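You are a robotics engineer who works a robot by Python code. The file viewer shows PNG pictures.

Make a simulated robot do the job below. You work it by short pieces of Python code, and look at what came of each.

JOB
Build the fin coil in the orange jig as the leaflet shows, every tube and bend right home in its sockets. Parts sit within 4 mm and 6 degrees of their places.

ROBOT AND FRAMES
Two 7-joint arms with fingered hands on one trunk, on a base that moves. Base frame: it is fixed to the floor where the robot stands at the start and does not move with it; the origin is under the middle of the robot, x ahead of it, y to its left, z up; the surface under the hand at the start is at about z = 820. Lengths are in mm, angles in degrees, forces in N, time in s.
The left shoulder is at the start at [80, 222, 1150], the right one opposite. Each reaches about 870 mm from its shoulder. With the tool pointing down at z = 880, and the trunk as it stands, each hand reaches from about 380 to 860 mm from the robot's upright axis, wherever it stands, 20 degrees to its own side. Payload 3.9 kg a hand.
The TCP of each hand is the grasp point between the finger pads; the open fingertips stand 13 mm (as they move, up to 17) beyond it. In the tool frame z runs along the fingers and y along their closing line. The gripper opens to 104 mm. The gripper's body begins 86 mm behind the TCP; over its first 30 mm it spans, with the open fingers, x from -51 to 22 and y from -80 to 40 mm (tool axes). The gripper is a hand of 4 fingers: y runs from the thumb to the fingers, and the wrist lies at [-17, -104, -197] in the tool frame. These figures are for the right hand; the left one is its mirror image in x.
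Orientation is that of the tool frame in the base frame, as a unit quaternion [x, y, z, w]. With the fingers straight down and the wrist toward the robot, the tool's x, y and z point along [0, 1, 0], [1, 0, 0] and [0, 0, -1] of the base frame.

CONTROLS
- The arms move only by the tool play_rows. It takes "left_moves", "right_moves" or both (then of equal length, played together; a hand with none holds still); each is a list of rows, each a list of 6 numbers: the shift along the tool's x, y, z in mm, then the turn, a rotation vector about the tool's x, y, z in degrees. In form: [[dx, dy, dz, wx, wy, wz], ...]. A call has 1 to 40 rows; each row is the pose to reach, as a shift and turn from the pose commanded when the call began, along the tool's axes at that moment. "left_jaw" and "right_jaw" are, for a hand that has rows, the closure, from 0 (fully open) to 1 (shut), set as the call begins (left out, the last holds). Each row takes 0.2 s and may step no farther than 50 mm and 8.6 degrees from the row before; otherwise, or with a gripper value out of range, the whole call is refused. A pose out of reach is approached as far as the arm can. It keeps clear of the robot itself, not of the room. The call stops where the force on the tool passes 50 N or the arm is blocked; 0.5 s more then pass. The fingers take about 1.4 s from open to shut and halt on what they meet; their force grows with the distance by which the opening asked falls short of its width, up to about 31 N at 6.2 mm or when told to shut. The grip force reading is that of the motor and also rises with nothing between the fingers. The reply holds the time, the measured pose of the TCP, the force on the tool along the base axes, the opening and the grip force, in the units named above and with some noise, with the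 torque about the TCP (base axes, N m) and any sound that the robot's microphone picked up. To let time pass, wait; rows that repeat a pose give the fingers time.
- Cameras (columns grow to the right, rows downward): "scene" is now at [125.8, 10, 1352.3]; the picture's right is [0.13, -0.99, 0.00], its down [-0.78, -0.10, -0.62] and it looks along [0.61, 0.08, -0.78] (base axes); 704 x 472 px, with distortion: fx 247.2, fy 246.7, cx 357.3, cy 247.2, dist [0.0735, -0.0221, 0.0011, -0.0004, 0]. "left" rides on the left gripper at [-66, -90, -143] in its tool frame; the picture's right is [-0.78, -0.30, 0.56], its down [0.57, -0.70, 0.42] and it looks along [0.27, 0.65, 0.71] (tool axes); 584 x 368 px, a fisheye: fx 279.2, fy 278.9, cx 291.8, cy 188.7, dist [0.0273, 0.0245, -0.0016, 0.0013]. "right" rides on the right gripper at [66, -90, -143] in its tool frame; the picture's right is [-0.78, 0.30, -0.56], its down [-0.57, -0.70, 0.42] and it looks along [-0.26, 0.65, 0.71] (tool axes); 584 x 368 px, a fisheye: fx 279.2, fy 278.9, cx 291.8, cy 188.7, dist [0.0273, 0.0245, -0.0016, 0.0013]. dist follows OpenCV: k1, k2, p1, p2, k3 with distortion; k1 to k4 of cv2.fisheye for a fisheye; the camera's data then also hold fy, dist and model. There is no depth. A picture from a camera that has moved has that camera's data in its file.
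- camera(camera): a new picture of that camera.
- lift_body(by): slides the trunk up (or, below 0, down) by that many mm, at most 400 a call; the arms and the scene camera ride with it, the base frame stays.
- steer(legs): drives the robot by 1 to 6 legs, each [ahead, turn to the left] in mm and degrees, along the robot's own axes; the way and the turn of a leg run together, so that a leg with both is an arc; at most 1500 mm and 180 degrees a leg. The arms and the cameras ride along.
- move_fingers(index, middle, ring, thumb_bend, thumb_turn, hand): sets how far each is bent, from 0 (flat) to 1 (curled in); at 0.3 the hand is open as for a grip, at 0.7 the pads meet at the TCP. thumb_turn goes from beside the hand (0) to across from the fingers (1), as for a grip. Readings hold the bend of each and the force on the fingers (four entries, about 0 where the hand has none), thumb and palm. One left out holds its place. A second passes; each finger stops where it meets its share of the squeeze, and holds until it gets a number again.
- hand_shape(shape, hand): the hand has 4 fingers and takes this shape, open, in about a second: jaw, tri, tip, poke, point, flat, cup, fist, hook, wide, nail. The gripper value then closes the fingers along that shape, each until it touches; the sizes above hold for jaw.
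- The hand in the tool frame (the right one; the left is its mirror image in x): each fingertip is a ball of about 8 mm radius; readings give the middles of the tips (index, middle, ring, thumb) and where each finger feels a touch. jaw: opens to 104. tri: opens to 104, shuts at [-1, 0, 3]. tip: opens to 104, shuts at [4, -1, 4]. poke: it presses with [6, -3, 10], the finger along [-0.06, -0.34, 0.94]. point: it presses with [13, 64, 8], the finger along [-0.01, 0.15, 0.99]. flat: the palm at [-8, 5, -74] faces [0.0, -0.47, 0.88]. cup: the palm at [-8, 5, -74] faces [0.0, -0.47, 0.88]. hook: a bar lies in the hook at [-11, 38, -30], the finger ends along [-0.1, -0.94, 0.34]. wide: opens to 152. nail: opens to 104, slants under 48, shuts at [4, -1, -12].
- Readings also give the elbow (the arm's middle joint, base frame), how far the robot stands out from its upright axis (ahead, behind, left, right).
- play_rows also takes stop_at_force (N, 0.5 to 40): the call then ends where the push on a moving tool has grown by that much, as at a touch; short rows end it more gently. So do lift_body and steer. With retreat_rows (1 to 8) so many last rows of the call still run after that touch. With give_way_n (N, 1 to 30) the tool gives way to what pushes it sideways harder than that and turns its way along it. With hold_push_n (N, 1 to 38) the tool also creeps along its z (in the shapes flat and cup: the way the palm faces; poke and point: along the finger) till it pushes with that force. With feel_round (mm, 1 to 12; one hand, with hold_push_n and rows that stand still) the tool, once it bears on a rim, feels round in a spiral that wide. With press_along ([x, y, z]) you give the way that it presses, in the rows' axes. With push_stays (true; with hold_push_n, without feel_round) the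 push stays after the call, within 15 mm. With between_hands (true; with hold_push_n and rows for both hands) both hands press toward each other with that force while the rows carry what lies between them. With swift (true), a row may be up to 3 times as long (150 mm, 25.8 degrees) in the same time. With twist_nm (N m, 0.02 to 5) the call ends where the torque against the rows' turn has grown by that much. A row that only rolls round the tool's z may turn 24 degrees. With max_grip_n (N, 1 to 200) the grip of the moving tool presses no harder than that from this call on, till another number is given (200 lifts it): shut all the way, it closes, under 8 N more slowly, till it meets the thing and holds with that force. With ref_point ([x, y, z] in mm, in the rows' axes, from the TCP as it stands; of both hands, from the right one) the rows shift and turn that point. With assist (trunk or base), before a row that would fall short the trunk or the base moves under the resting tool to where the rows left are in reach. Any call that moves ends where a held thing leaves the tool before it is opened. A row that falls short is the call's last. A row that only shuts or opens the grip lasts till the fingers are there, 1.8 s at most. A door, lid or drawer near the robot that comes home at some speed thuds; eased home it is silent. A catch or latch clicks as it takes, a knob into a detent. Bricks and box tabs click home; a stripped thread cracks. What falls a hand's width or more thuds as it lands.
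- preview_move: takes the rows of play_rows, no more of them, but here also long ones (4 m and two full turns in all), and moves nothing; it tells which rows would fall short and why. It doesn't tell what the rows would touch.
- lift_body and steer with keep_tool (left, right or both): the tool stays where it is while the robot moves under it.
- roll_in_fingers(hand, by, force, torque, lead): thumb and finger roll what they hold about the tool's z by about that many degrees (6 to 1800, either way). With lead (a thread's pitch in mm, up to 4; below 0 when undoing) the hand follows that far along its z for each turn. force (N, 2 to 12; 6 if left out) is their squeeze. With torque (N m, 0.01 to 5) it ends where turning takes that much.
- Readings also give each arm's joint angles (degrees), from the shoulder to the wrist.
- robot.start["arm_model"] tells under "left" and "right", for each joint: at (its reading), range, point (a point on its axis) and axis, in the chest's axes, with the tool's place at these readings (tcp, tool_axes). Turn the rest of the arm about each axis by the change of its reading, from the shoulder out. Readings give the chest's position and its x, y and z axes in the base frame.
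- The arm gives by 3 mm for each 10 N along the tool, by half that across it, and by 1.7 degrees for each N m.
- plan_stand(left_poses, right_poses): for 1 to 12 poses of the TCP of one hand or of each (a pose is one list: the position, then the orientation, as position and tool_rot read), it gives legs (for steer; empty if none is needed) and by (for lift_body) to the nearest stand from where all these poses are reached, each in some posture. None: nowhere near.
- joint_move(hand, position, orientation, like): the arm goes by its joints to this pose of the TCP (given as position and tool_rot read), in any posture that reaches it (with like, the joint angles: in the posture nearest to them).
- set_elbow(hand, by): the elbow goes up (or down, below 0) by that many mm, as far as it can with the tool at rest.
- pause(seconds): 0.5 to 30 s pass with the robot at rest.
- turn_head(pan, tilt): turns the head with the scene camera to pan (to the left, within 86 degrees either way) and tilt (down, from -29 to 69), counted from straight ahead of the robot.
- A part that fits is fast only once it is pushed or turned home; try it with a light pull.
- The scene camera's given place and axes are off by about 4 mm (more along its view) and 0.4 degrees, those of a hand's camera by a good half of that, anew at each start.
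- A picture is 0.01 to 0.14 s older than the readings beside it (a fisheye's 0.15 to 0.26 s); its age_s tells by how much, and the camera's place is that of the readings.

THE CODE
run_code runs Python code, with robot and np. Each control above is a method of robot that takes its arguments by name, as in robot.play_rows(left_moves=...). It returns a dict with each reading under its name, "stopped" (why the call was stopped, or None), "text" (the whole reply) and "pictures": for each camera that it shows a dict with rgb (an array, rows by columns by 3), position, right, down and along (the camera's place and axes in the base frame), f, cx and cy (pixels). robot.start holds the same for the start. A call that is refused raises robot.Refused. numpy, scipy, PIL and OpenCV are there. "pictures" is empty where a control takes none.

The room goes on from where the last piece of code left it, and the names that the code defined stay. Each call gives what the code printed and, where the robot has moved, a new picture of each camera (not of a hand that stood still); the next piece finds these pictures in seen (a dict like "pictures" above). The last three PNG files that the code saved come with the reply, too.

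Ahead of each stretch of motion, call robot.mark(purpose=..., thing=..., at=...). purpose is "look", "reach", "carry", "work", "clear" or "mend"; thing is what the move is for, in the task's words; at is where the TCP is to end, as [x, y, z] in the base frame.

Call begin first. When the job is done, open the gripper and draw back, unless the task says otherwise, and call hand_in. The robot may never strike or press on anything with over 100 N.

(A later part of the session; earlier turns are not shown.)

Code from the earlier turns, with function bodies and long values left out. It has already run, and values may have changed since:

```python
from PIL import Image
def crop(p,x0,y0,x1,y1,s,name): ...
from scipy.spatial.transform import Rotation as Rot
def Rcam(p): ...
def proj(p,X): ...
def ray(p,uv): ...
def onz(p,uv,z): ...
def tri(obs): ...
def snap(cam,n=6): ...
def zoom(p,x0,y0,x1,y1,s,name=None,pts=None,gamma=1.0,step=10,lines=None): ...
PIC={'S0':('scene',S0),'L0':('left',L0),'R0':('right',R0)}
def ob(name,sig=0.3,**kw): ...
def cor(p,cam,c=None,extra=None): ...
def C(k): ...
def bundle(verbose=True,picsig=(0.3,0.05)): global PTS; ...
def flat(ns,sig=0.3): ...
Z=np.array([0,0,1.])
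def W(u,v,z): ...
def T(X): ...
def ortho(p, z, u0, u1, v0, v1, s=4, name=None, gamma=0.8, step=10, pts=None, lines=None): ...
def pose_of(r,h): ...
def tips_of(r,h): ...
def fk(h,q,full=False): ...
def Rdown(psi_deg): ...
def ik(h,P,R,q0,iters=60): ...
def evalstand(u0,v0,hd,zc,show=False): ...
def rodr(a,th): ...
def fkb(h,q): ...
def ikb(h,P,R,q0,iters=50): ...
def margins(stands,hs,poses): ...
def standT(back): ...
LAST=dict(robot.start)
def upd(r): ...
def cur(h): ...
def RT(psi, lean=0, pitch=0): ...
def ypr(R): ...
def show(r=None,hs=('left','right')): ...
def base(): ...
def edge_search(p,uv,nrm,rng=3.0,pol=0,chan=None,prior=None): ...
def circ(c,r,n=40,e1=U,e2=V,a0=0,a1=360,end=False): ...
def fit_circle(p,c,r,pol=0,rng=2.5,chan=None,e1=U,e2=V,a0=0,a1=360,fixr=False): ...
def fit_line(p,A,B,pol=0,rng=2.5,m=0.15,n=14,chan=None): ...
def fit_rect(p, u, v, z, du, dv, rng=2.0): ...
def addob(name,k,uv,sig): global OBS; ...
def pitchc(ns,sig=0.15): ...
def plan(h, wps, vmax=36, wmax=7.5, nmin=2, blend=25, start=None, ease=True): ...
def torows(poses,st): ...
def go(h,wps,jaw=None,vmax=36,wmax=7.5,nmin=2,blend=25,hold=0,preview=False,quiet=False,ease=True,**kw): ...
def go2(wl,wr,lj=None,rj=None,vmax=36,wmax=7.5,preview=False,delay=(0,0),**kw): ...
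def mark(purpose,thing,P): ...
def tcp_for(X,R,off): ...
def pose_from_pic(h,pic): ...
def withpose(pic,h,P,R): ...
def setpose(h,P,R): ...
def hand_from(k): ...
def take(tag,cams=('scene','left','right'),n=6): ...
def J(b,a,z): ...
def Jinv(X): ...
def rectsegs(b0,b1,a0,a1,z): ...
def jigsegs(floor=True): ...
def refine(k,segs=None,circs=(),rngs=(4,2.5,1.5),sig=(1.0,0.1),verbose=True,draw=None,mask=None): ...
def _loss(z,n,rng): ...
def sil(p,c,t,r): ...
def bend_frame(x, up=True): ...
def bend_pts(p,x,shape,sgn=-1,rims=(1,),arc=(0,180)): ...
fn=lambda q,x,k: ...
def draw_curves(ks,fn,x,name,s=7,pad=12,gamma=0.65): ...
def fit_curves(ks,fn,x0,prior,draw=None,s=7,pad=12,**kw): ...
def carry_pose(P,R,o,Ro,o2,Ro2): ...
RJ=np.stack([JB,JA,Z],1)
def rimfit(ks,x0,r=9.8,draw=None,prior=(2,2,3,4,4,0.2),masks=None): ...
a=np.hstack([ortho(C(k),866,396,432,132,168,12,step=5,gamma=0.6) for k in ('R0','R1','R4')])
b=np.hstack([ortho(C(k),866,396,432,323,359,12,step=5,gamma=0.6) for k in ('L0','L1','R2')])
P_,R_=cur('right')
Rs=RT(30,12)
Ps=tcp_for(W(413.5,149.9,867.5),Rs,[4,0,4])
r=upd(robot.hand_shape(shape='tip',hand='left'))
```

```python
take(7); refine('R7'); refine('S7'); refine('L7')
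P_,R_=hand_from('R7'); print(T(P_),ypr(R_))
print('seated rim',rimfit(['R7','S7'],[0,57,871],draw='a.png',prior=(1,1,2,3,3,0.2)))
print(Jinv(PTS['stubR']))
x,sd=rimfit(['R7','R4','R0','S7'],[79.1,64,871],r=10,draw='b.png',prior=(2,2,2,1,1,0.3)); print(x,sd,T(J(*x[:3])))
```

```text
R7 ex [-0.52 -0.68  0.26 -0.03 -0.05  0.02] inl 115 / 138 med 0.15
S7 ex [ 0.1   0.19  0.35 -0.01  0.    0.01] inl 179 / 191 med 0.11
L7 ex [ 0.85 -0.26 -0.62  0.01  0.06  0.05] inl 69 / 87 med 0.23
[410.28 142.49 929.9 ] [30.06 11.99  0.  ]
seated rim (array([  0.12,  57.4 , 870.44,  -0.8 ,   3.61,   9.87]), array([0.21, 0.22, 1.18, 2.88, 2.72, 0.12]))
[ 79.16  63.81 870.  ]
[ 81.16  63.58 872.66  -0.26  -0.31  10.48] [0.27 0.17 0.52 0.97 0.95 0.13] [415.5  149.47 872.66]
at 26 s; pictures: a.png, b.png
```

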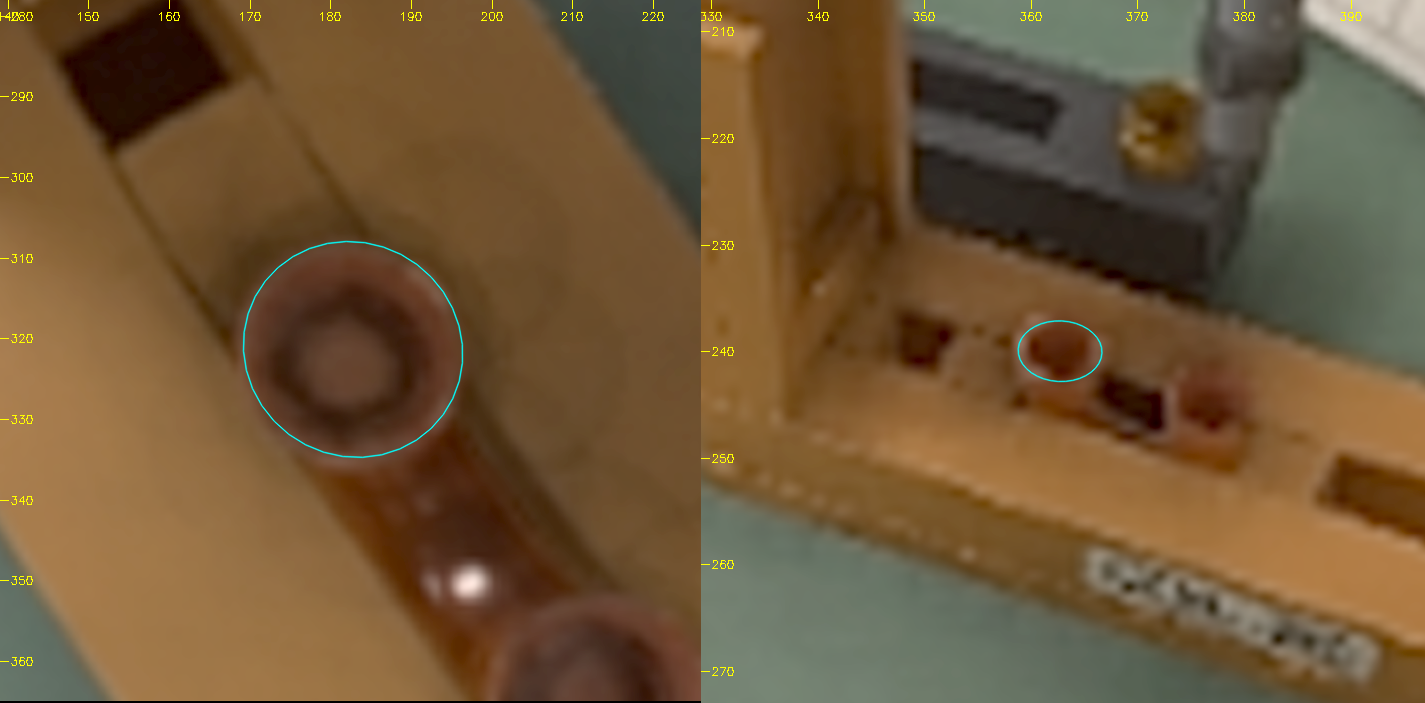

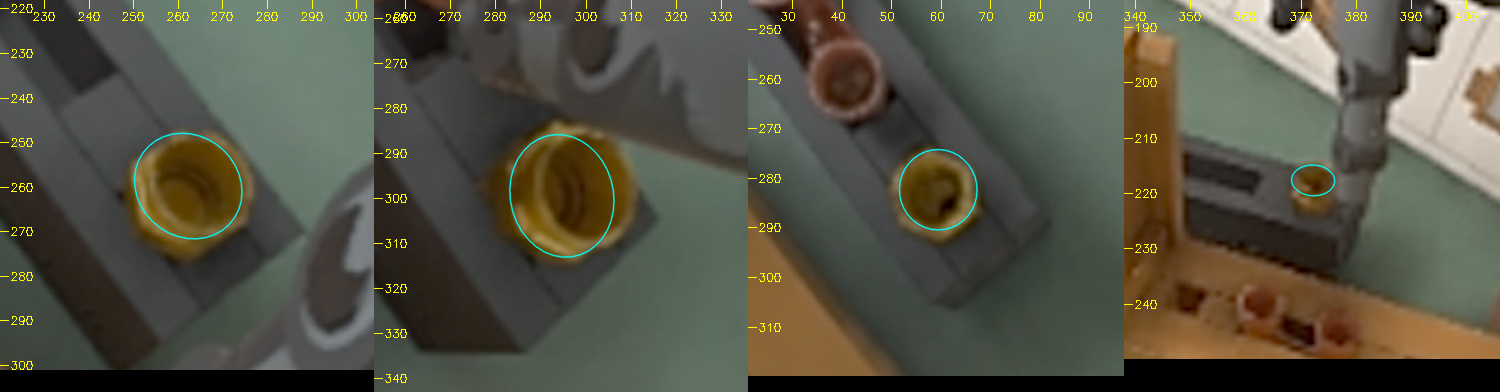

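```python
for k in('R2','R3','R4'): refine(k,segs=jigsegs()[:4]+jigsegs()[20:25],rngs=(6,4,2.5,1.5))
def rackfn(q,x,k):
    b,a,z,w,l,pw,pl=x
    L=lambda A,B:np.linspace(A,B,10)
    cs=[L(J(b-w,a-l+5,z),J(b-w,a-60,z)),L(J(b-w+3,a-l,z),J(b+w-3,a-l,z)),L(J(b+w,a-l+3,z),J(b+w,a-l+12,z))]
    if k in('R7','S7'): cs+=[L(J(b+w,a-80,z),J(b+w,a-20,z)),L(J(b-pw,a-60,z),J(b-pw,a-15,z)),L(J(b+pw,a-60,z),J(b+pw,a-15,z)),L(J(b-6,a-38-pl,z),J(b+6,a-38-pl,z))]
    if k in('R2','L0','L1','L7'): cs=[L(J(b-w,a+l-5,z),J(b-w,a+30,z)),L(J(b-w+3,a+l,z),J(b,a+l,z)),L(J(b+w,a+80,z),J(b+w,a+30,z))]
    return cs
x,sd=fit_curves(['R7','R4','R2','S7','L0'],rackfn,[79.3,159.6,856.3,18.6,115,8.6,27.6],[2,2,1,1,2,0.1,0.1],draw='a.png'); print(x,sd)
RK=x.copy()
for d in(-95,57,95): print(T(J(x[0],x[1]+d,871)))
```

```text
R2 ex [ 0.03 -0.37 -0.55 -0.01 -0.04  0.  ] inl 60 / 74 med 0.14
R3 ex [-1.64 -0.78  0.71  0.04 -0.04  0.01] inl 64 / 78 med 0.2
R4 ex [-2.77  1.59  2.75 -0.02 -0.01  0.02] inl 64 / 72 med 0.17
[ 79.47 159.17 855.6   20.07 116.07   8.6   27.64] [0.3  0.24 0.57 0.17 0.34 0.1  0.1 ]
[413.82 150.06 871.  ]
[414.4  302.06 871.  ]
[414.55 340.06 871.  ]
at 26 s; pictures: a.png
```

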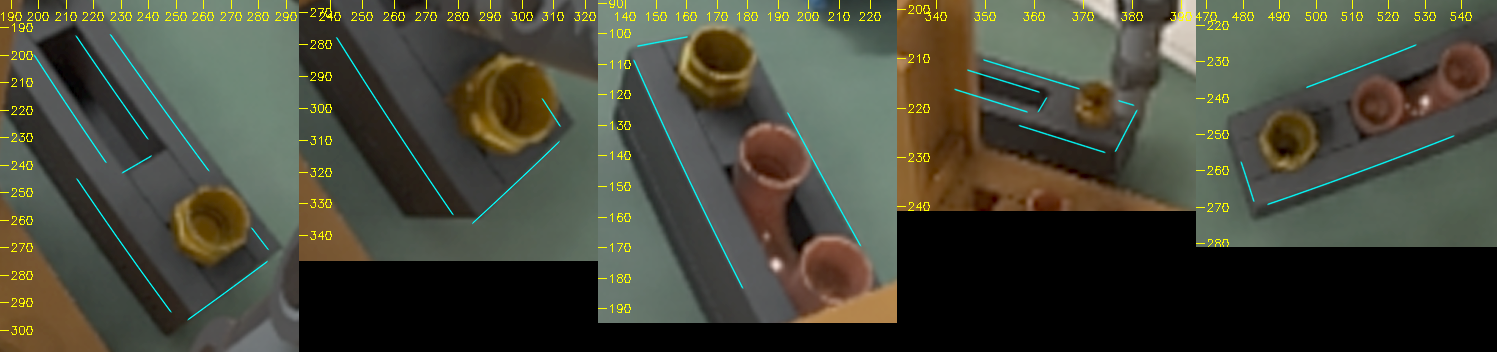

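```python
EST={}
def cur(h): return EST[h] if h in EST else pose_of(LAST,h)
def setpose(h,P,R): EST[h]=(np.array(P,float),np.array(R,float))
def fuse(h,r,Pc,Rc,g=0.35):
    P,R=pose_of(r,h); F=np.array(r[h+'_contact_force'])
    if r.get('stopped') or Pc is None or np.linalg.norm(P-Pc)>6: EST[h]=(P,R); return
    if np.linalg.norm(F)>2.5: g=0
    EST[h]=(Pc+g*(P-Pc),Rot.from_rotvec(g*Rot.from_matrix(R@Rc.T).as_rotvec()).as_matrix()@Rc)
def endpose(st,row):
    p,R=st; return p+R@np.array(row[:3]),R@Rot.from_rotvec(np.radians(row[3:])).as_matrix()
def play(quiet=False,**kw):
    st={h:cur(h) for h in('left','right')}
    r=upd(robot.play_rows(**kw)); hs=[h for h in st if h+'_moves' in kw]
    for h in hs:
        if any(k in kw for k in('hold_push_n','give_way_n','ref_point')): fuse(h,r,None,None)
        else: fuse(h,r,*endpose(st[h],kw[h+'_moves'][-1]))
    if not quiet: show(r,hs)
    return r
def go(h,wps,jaw=None,vmax=36,wmax=7.5,nmin=2,blend=25,hold=0,preview=False,quiet=False,ease=True,**kw):
    poses,st=plan(h,wps,vmax,wmax,nmin,blend,ease=ease); rows=torows(poses,st); rows+= [rows[-1]]*hold
    a={h+'_moves':rows}
    if preview: r=robot.preview_move(**a); print(len(rows),r['text']); return r
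    if jaw is not None: a[h+'_jaw']=float(jaw)
    return play(quiet,**a,**kw)
def go2(wl,wr,lj=None,rj=None,vmax=(36,36),wmax=7.5,blend=(25,25),preview=False,delay=(0,0),**kw):
    rl=torows(*plan('left',wl,vmax[0],wmax,blend=blend[0])); rr=torows(*plan('right',wr,vmax[1],wmax,blend=blend[1]))
    rl=[[0.]*6]*delay[0]+rl; rr=[[0.]*6]*delay[1]+rr
    n=max(len(rl),len(rr)); print('rows',len(rl),len(rr)); rl+=[rl[-1]]*(n-len(rl)); rr+=[rr[-1]]*(n-len(rr))
    a=dict(left_moves=rl,right_moves=rr)
    if preview: r=robot.preview_move(**a); print(n,r['text']); return r
    if lj is not None: a['left_jaw']=float(lj)
    if rj is not None: a['right_jaw']=float(rj)
    return play(**a,**kw)
def take(tag,cams=('scene','left','right'),n=6):
    for c in cams:
        p=snap(c,n)
        if c!='scene':
            P_,R_=cur(c); Pm,Rm_=pose_of(LAST,c); P_=(P_+Pm)/2
            q=withpose(p,c,P_,Rm_); d=q['position_raw']-q['position']
            p=withpose(p,c,P_+(0.3 if np.linalg.norm(d)<5 else 1)*d,Rm_)
            if np.linalg.norm(d)>=3.5: print('pose differs',c,T(d))
        PIC[c[0].upper()+str(tag)]=(c,p)
setpose('right',*hand_from('R7'))
Ps=tcp_for(W(413.7,150.1,867.5),Rs,[4,0,4])
go('right',[(Ps+16*Z,Rs)],jaw=0.65,vmax=11)
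take(8,('right',)); refine('R8')
zoom(PIC['R8'][1],220,170,350,320,7,'a.png',gamma=0.6,pts=proj(C('R8'),np.vstack([tips_of(LAST,'right')[[0,3]],W(413.7,150.1,871)])))
P_,R_=hand_from('R8'); print(T(P_),ypr(R_))
```

```text
t 29.4 stopped None
right T [416.9 147.3 887.7] ypr [30.1 11.9 -0. ] F(T) [ 0.3 -0.4 -0.3] M [ 0.   -0.04  0.04] w 38.0 grip 3.7 tip
   tips [[9.4, 23.3, 4.0], [-11.1, -3.9, -46.5], [-29.8, -7.6, -53.3], [0.1, -28.6, 3.4]] ff [0.0, 0.0, 0.0, 0.1, 0.0, 0.0] bend [0.57, 0.93, 0.95, 0.54, 1.0]
   q [58.6, 39.7, -52.0, 88.4, -126.8, 62.0, -134.5] elbow [ 257. -285. 1059.]
    ["right joints allow a turn about the tool's z of: [120.0, -20.0]"]
R8 ex [-0.78  0.49  0.55 -0.06 -0.04  0.07] inl 106 / 128 med 0.21
[416.22 146.81 886.09] [30.   12.    0.03]
at 29 s; pictures: scene, right, a.png
```

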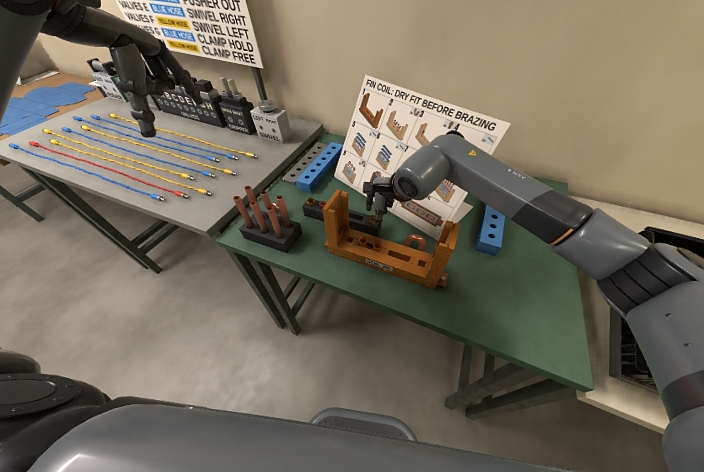

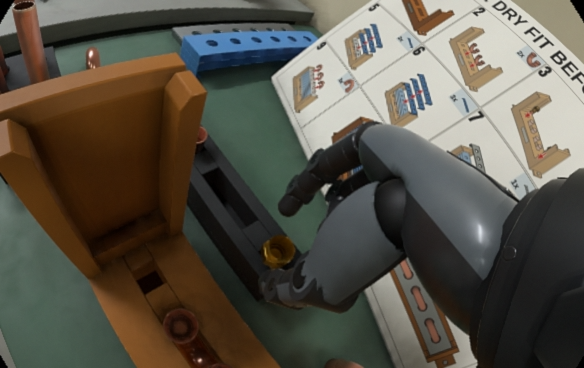

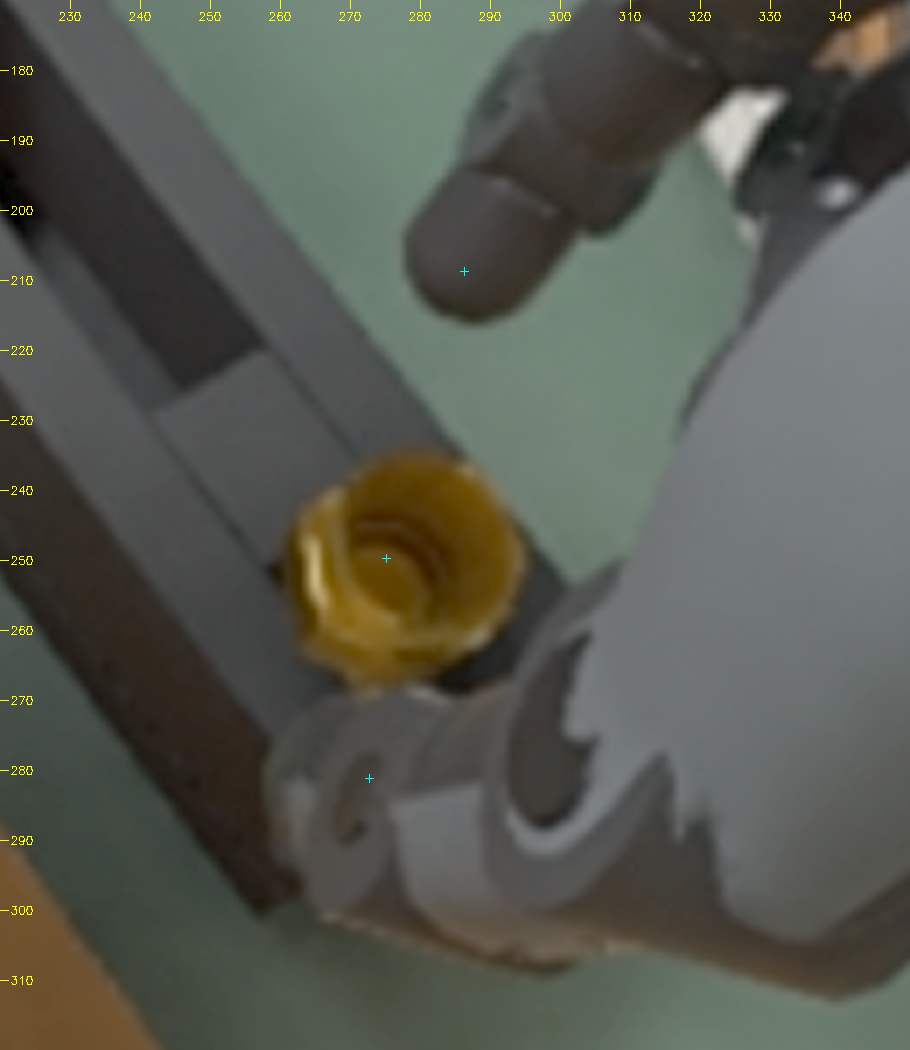

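```python
X,e=tri([(C('R8'),(281.3,248)),(C('R7'),(265,258)),(C('R4'),(299.5,297)),(C('R0'),(57.5,282.3)),(C('S7'),(372.5,217.3))]); print(T(X),e)
X,e=tri([(C('R2'),(171.5,106)),(C('R3'),(192,67.3)),(C('L0'),(493.3,250.5)),(C('R1'),(63.5,107.3))]); print(T(X),e)
ims=[]
for k in('R8','R7','R4','R2','S7','R0'):
    c=proj(C(k),W(413.7,150.1,866))[0]; w=25 if k[0]=='R' and k!='R0' else 12
    ims.append(zoom(C(k),c[0]-w,c[1]-w,c[0]-w+2*w,c[1]-w+2*w,450/(2*w),None,gamma=0.6,pts=proj(C(k),[W(413.7,150.1,z) for z in(856,866,871,876)]))[:440,:440])
Image.fromarray(np.vstack([np.hstack(ims[:3]),np.hstack(ims[3:])])).save('a.png')
```

```text
[415.26 149.23 875.34] [array([-1.5, -0.7]), array([-1.8,  0.8]), array([1.3, 1.6]), array([ 1.4, -0.2]), array([-0.3, -0.4])]
[413.83 340.24 872.42] [array([0.2, 0. ]), array([-0.3,  0.3]), array([0., 0.]), array([-0. , -0.2])]
at 29 s; pictures: a.png
```

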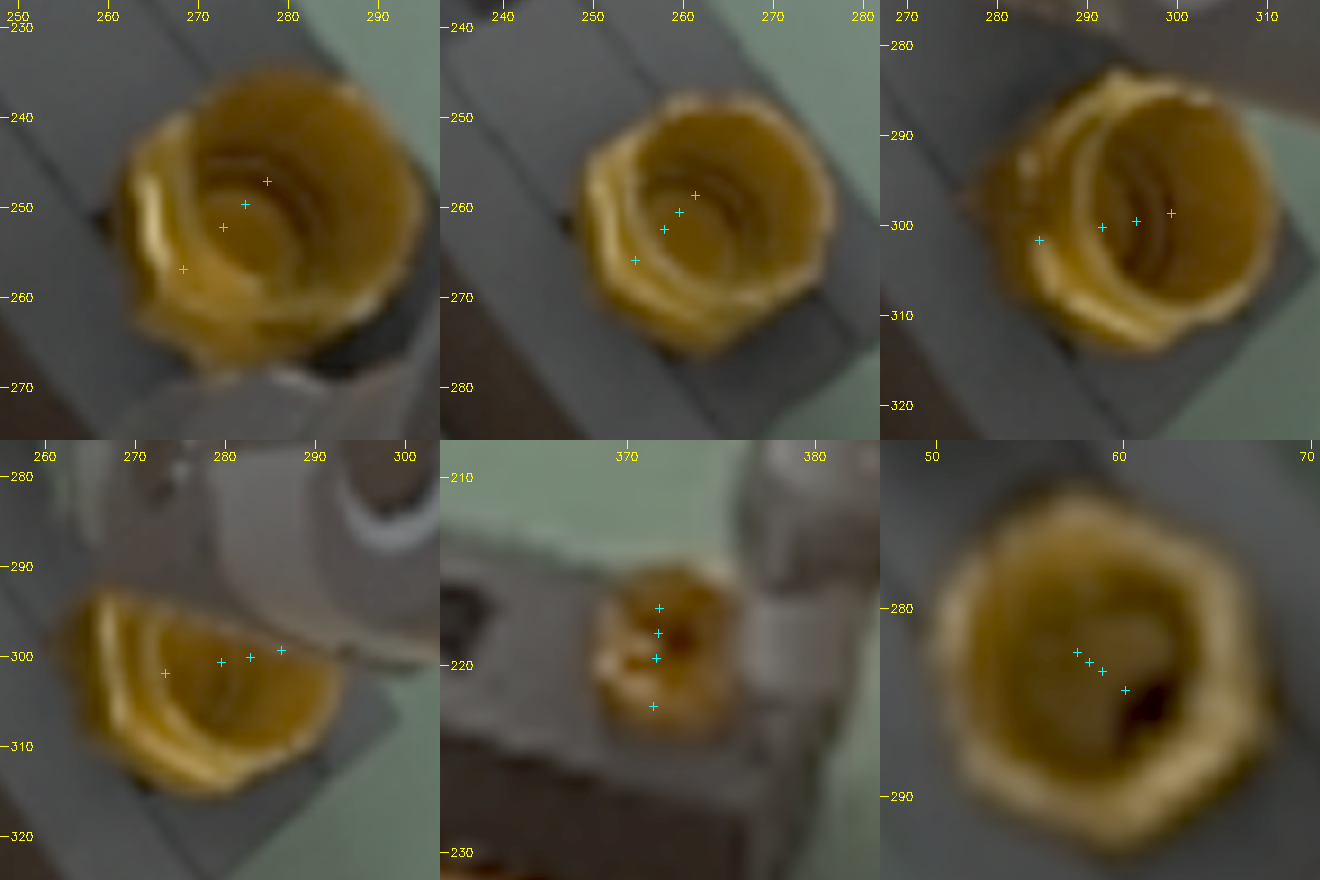

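```python
def rackfn2(q,x,k):
    b,a,z,yaw,w,l=x; pw,pl=8.6,27.6
    def Q(db,da):
        c,s=np.cos(np.radians(yaw)),np.sin(np.radians(yaw)); return J(b+c*db-s*da,a+s*db+c*da,z)
    L=lambda A,B:np.linspace(Q(*A),Q(*B),10)
    if k in('R7','R8','S7'):
        cs=[L((-w,-85),(-w,-20)),L((w,-80),(w,-20)),L((-pw,-60),(-pw,-15)),L((pw,-60),(pw,-15)),L((-6,-38-pl),(6,-38-pl))]
        if k!='R8': cs+=[L((-w+3,-l),(w-3,-l)),L((-w,-l+3),(-w,-85))]
        if k=='S7': cs+=[L((-w,l-3),(-w,60))]
    else: cs=[L((-w,l-5),(-w,30)),L((-w,25),(-w,-30)),L((-w+3,l),(w-3,l)),L((w,80),(w,0))]
    return cs
x,sd=fit_curves(['R7','R8','S7','L7'],rackfn2,[80.5,158.5,856.3,0.5,19,115],[3,3,0.3,2,1,2],draw='a.png',rngs=(4,3,2,1.3)); print(x,sd)
def rack(da,z,x=x):
    s,c=np.sin(np.radians(x[3])),np.cos(np.radians(x[3])); return J(x[0]-s*da,x[1]+c*da,z)
for d in(-95,57,95): print(T(rack(d,871)))
X,e=tri([(C('R8'),(281.3,248)),(C('R7'),(265,258)),(C('S7'),(372.5,217.3))]); print(T(X),e)
print(T(onz(C('R8'),(281.3,248),872.4)),T(onz(C('R7'),(265,258),872.4)))
```

```text
[ 81.57 158.05 856.32   1.34  19.86 115.01] [0.18 0.12 0.27 0.1  0.09 0.21]
[418.13 148.95 871.  ]
[415.17 300.92 871.  ]
[414.43 338.91 871.  ]
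[419.25 149.27 870.02] [array([-0.1, -0.8]), array([-0.2,  0.4]), array([0.1, 0. ])]
[[417.58 148.56 872.4 ]] [[418.48 149.22 872.4 ]]
at 29 s; pictures: a.png
```

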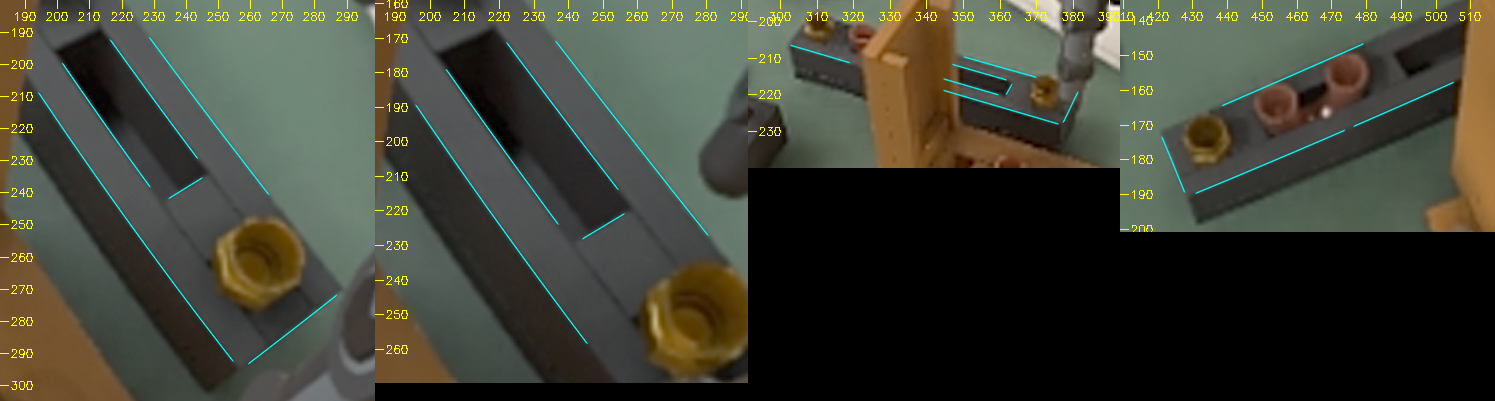

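```python
def toolcam(h): return cor(withpose(PIC[h[0].upper()+'0'][1],h,np.zeros(3),np.eye(3)),h)
def on_x(h,uv,x):
    q=toolcam(h); v=ray(q,uv)[0]; return q['position']+v*(x-q['position'][0])/v[0]
for nm,uv,xs in(('DIP',(292,184.5),(16,18,20)),('PIP',(312.5,159),(19,21,23)),('MCP',(355,140),(22,25)),('thIP',(271,284),(9,11)),('thMCP',(297,281),(11,13,15))):
    print(nm,[on_x('right',uv,x).round(1) for x in xs])
zoom(PIC['R8'][1],255,110,420,320,5,'a.png',gamma=0.55)
take(8,('scene','left'))
tp=tips_of(LAST,'right')
zoom(PIC['L8'][1],490,70,584,160,11,'b.png',gamma=0.55,pts=proj(C('L8'),tp))
```

```text
DIP [array([16. , 38.2, -5.8]), array([ 18. ,  33.2, -11.2]), array([ 20. ,  28.1, -16.6])]
PIP [array([ 19. ,  44. , -30.7]), array([ 21. ,  38.4, -35.4]), array([ 23. ,  32.8, -40.2])]
MCP [array([ 22. ,  18.6, -77.9]), array([ 25. ,  11.3, -82.3])]
thIP [array([  9. , -37.3, -16. ]), array([ 11. , -39.1, -20.4])]
thMCP [array([ 11. , -42. , -44.8]), array([ 13. , -43.7, -48.3]), array([ 15. , -45.5, -51.9])]
at 29 s; pictures: a.png, b.png
```

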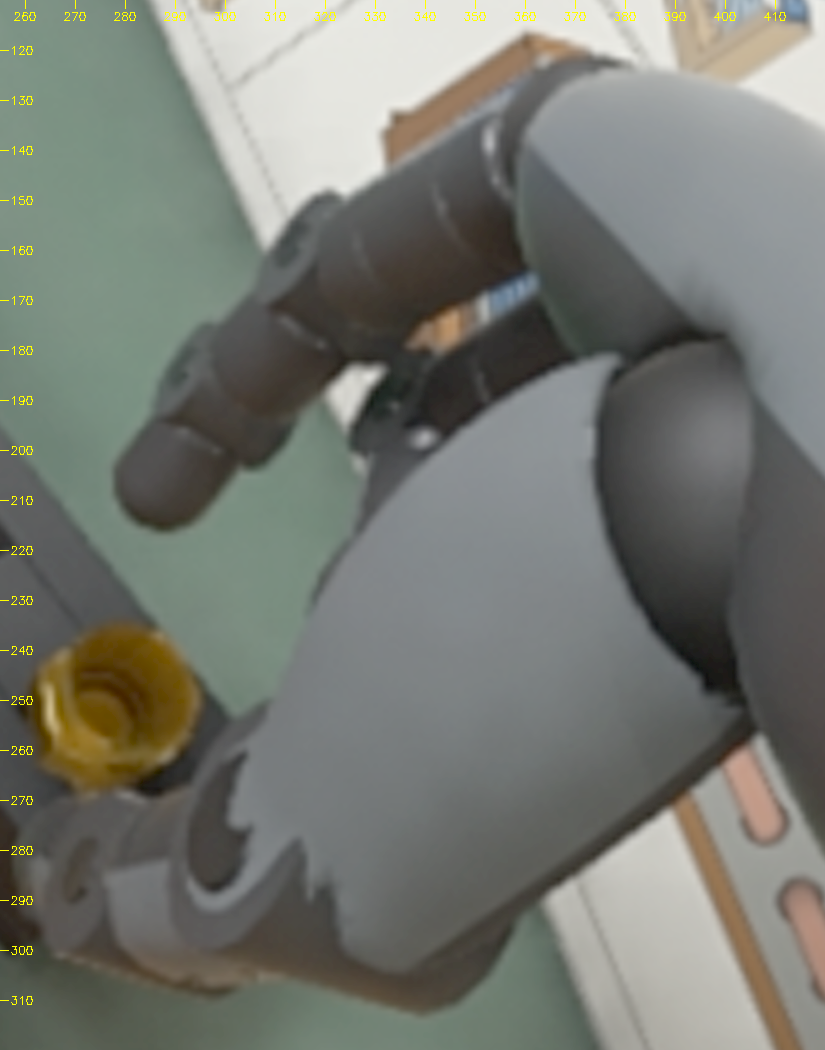

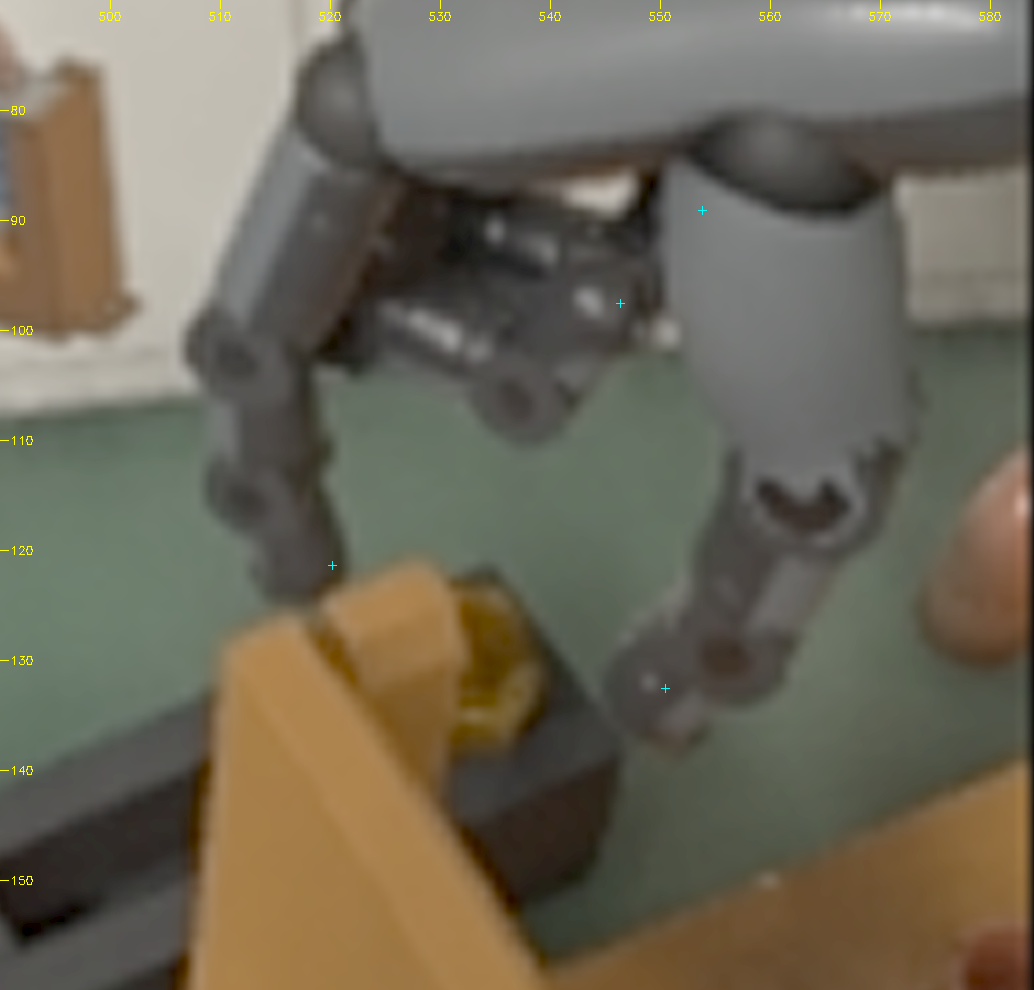

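```python
refine('L8'); P_,R_=hand_from('R8')
for nm,a,b in(('DIP',(512,115.8),(292,184.5)),('PIP',(511.3,102.3),(312.5,159)),('thIP',(556,130),(271,284)),('thMCP',(563,115),(297,281)),('idxtip',(517.3,120.8),(288,205.8)),('thtip',(549.7,133),(272,280))):
    X,e=tri([(C('L8'),a),(C('R8'),b)]); print(nm,R_.T@(X-P_),e)
```

```text
L8 ex [ 0.82 -0.2  -0.4   0.01  0.06  0.04] inl 70 / 89 med 0.15
DIP [16.74 36.41 -7.59] [array([-0. , -0.1]), array([-0.1,  0.1])]
PIP [ 20.25  39.93 -34.96] [array([0.1, 0.5]), array([ 1.1, -0.5])]
thIP [  9.39 -37.7  -16.79] [array([-0., -0.]), array([-0.1,  0.1])]
thMCP [ 12.29 -42.16 -48.95] [array([0.6, 1.2]), array([ 3.3, -2.8])]
idxtip [ 9.02 28.31  4.05] [array([-0. , -0.1]), array([-0.2,  0.1])]
thtip [  1.77 -28.09   1.16] [array([-0.1, -0.2]), array([-0.5,  0.5])]
at 29 s; pictures: none, as the robot has not moved
```

```python
setpose('right',*hand_from('R8'))
Rs=RT(15,20,3); Ps=tcp_for(W(418.1,149.0,868.6),Rs,[4,0,3.5]); print(T(Ps))
mark('reach','first brass stub',Ps)
go('right',[(Ps+9*Z,Rs)],vmax=10,wmax=6,quiet=True)
go('right',[(Ps,Rs)],vmax=4,stop_at_force=3)
take(9,('right',)); refine('R9'); P_,R_=hand_from('R9'); print(T(P_),ypr(R_))
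zoom(PIC['R9'][1],220,170,350,320,7,'a.png',gamma=0.6,pts=proj(C('R9'),np.vstack([tips_of(LAST,'right')[[0,3]],W(418.1,149,872.4)])))
```

```text
[419.56 144.26 870.52]
t 31.5 stopped None
right T [418.7 145.5 871.4] ypr [15.  20.1  3.1] F(T) [ 0.1 -0.2 -0.4] M [-0.01  0.02 -0.03] w 36.7 grip 0.0 tip
   tips [[9.0, 24.0, 3.9], [-11.3, -3.8, -46.0], [-29.8, -7.6, -53.3], [-0.3, -27.0, 3.1]] ff [0.0, 0.0, 0.0, 0.0, 0.0, 0.1] bend [0.57, 0.93, 0.95, 0.56, 1.0]
   q [54.3, 38.9, -49.6, 89.7, -132.0, 62.9, -118.3] elbow [ 250. -288. 1041.]
    ["right joints allow a turn about the tool's z of: [120.0, -30.0]"]
R9 ex [ 0.52 -0.66 -0.95  0.02  0.04 -0.06] inl 71 / 103 med 0.14
[419.2  144.65 872.69] [15.09 20.06  3.11]
at 32 s; pictures: scene, right, a.png
```

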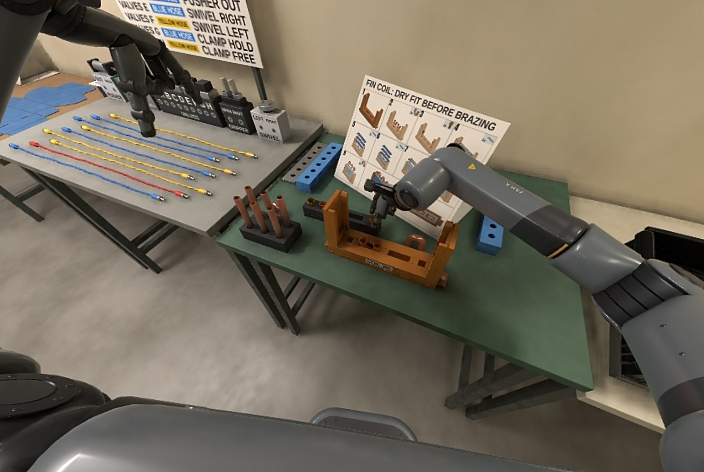

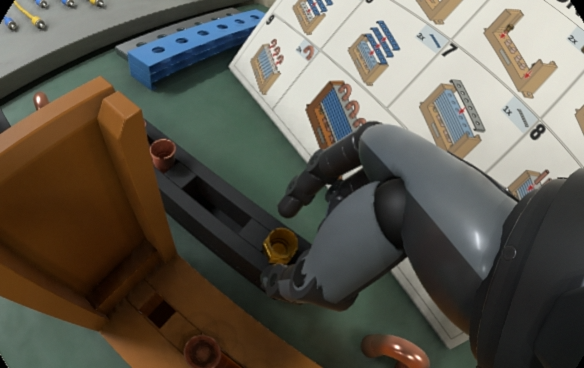

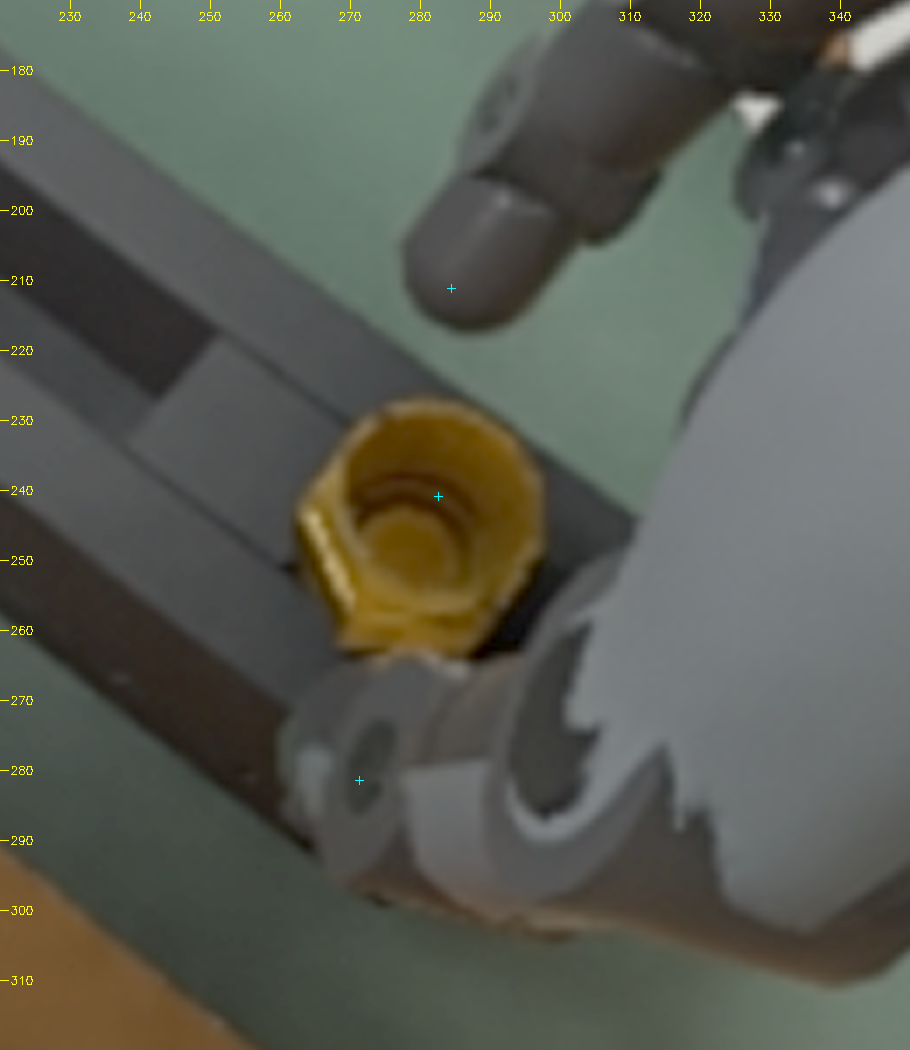

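```python
setpose('right',P_,R_)
go('right',[(Ps+0.2*Z,Rs)],jaw=1.0,hold=6,max_grip_n=14)
```

```text
t 33.6 stopped None
right T [419.5 144.1 870.3] ypr [15.  19.9  3.2] F(T) [-1.   0.9  2.7] M [-0.01  0.05 -0.01] w 18.8 grip 13.9 tip
   tips [[7.4, 13.2, 2.9], [-10.8, -3.3, -52.8], [-30.3, -6.5, -61.9], [0.4, -19.7, 1.5]] ff [10.9, 0.1, 0.0, 0.0, 13.8, 0.0] bend [0.67, 0.98, 1.0, 0.62, 1.0]
   q [54.2, 38.9, -49.7, 89.6, -132.0, 62.9, -118.3] elbow [ 247. -290. 1041.]
    ['left_mean force: [0.04, 0.09, -0.19]', 'right_mean force: [-0.78, 0.66, 2.13]', 'right_touch: [[5.8, 9.4, 2.9], -, -, [0.7, -13.9, 4.0]]', "right joints allow a turn about the tool's z of: [120.0, -30.0]"]
at 34 s; pictures: scene, right
```

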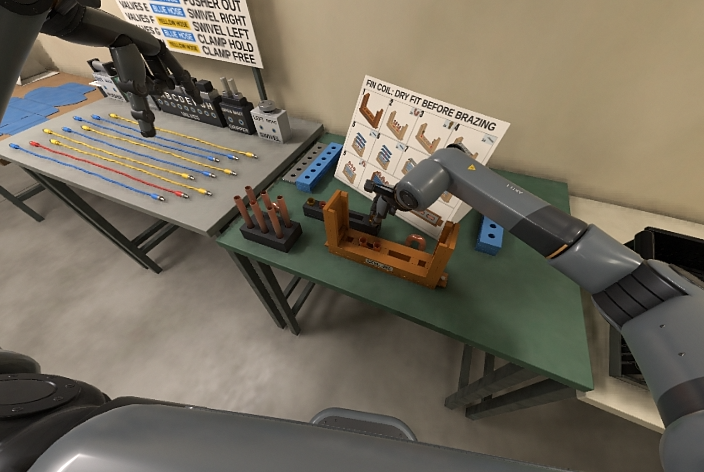

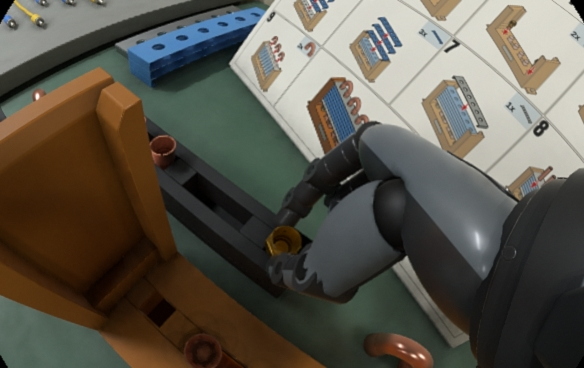

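```python
P_,R_=cur('right')
mark('carry','first brass stub',W(340,-130,1040))
go('right',[(P_+40*Z,R_)],vmax=12,quiet=True)
print(LAST['right_width'],LAST['right_finger forces'],LAST['right_contact_force'])
P_,R_=cur('right')
Rb=RT(12,0,0); Pb=tcp_for(W(415.2,300.9,867.3),Rb,[-4,0,3.5]); print(T(Pb))
wl=[(Pb+W(-15,8,135),Rb),(Pb+22*Z,Rb)]
wr=[(P_+W(-15,-20,70),R_),(W(380,20,1035),RT(12,18,3)),(W(350,-125,1045),RT(10,15,3))]
go2(wl,wr,preview=True)
```

```text
18.3 [5.8, 0.0, 0.0, 0.0, 5.9, 0.0] [-0.3, -0.6, -1.0]
[414.37 304.81 870.8 ]
rows 12 11
12 every row is in reach
left fingertips at the last pose, as now bent (base frame): [[538.0, 165.0, 891.0], [479.0, 192.0, 940.0], [476.0, 211.0, 948.0], [421.0, 185.0, 893.0]]
right fingertips at the last pose, as now bent (base frame): [[317.0, -207.0, 1042.0], [301.0, -240.0, 1097.0], [297.0, -260.0, 1099.0], [283.0, -212.0, 1043.0]]
at 35 s; pictures: scene, right
```

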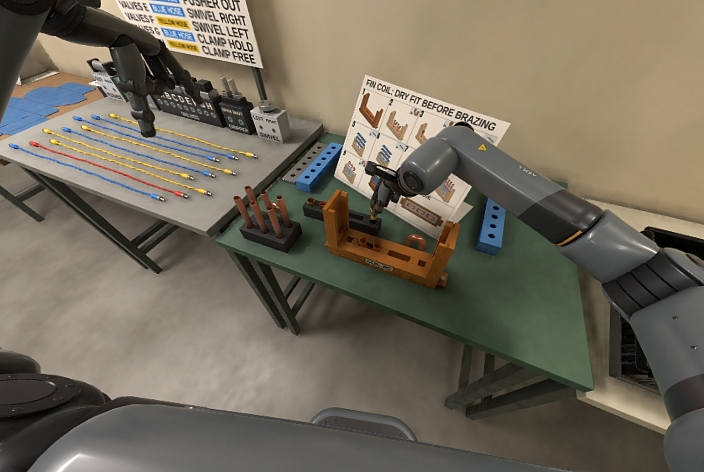

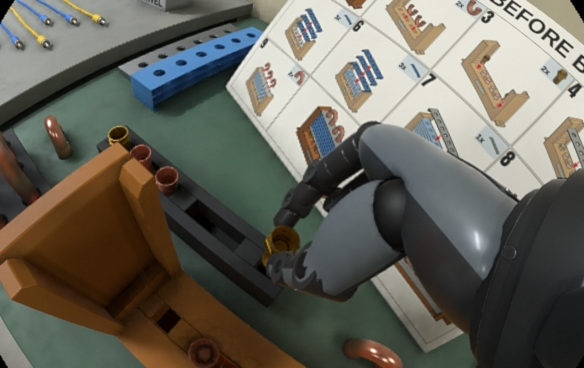

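```python
mark('reach','second lower bend',Pb)
go2(wl,wr,lj=0.66)
take(10); refine('L10',draw='b.png'); refine('S10')
P_,R_=hand_from('L10'); print(T(P_),ypr(R_))
zoom(PIC['L10'][1],230,170,380,320,7,'a.png',gamma=0.6,pts=proj(C('L10'),np.vstack([tips_of(LAST,'left')[[0,3]],rack(57,871.2),rack(19,871.2),rack(95,872.4)])))
```

```text
rows 12 11
t 38.0 stopped None
left T [415.5 303.5 892.2] ypr [12.2  0.2  0. ] F(T) [-0.6 -0.1 -0.5] M [ 0.03 -0.03 -0.02] w 34.0 grip 0.1 tip
   tips [[-9.1, 24.2, 3.7], [10.9, -2.4, -46.5], [29.4, -6.6, -54.4], [0.3, -28.0, 3.0]] ff [0.0, 0.1, 0.0, 0.0, 0.1, 0.0] bend [0.57, 0.93, 0.95, 0.57, 1.0]
   q [38.8, 49.1, -40.2, 105.7, 36.0, -74.2, 47.8] elbow [ -14.  417. 1018.]
right T [ 349.5 -123.5 1044.3] ypr [10.  15.2  2.9] F(T) [-1.1 -0.1  0. ] M [-0.01  0.03  0.03] w 17.6 grip 6.4 tip
   tips [[8.3, 14.1, 4.0], [-11.5, -1.6, -56.8], [-30.7, -3.9, -63.8], [0.7, -19.1, 3.3]] ff [4.8, 0.1, 0.1, 0.0, 4.8, 0.1] bend [0.65, 1.0, 1.0, 0.62, 1.0]
   q [14.3, 96.9, 1.4, 123.9, -90.6, 64.3, -128.9] elbow [  96. -503. 1196.]
    ['right_touch: [[6.2, 10.5, 4.4], -, -, [3.2, -13.2, 3.5]]', "left joints allow a turn about the tool's z of: [130.0, -70.0]", "right joints allow a turn about the tool's z of: [320.0, -30.0]"]
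L10 ex [ 0.21 -0.57 -1.27 -0.05  0.09  0.09] inl 57 / 77 med 0.32
S10 ex [-0.02  0.18  0.13 -0.   -0.01  0.03] inl 175 / 184 med 0.11
[414.35 302.91 893.47] [12.12  0.17  0.12]
at 38 s; pictures: scene, right, left, b.png, a.png
```

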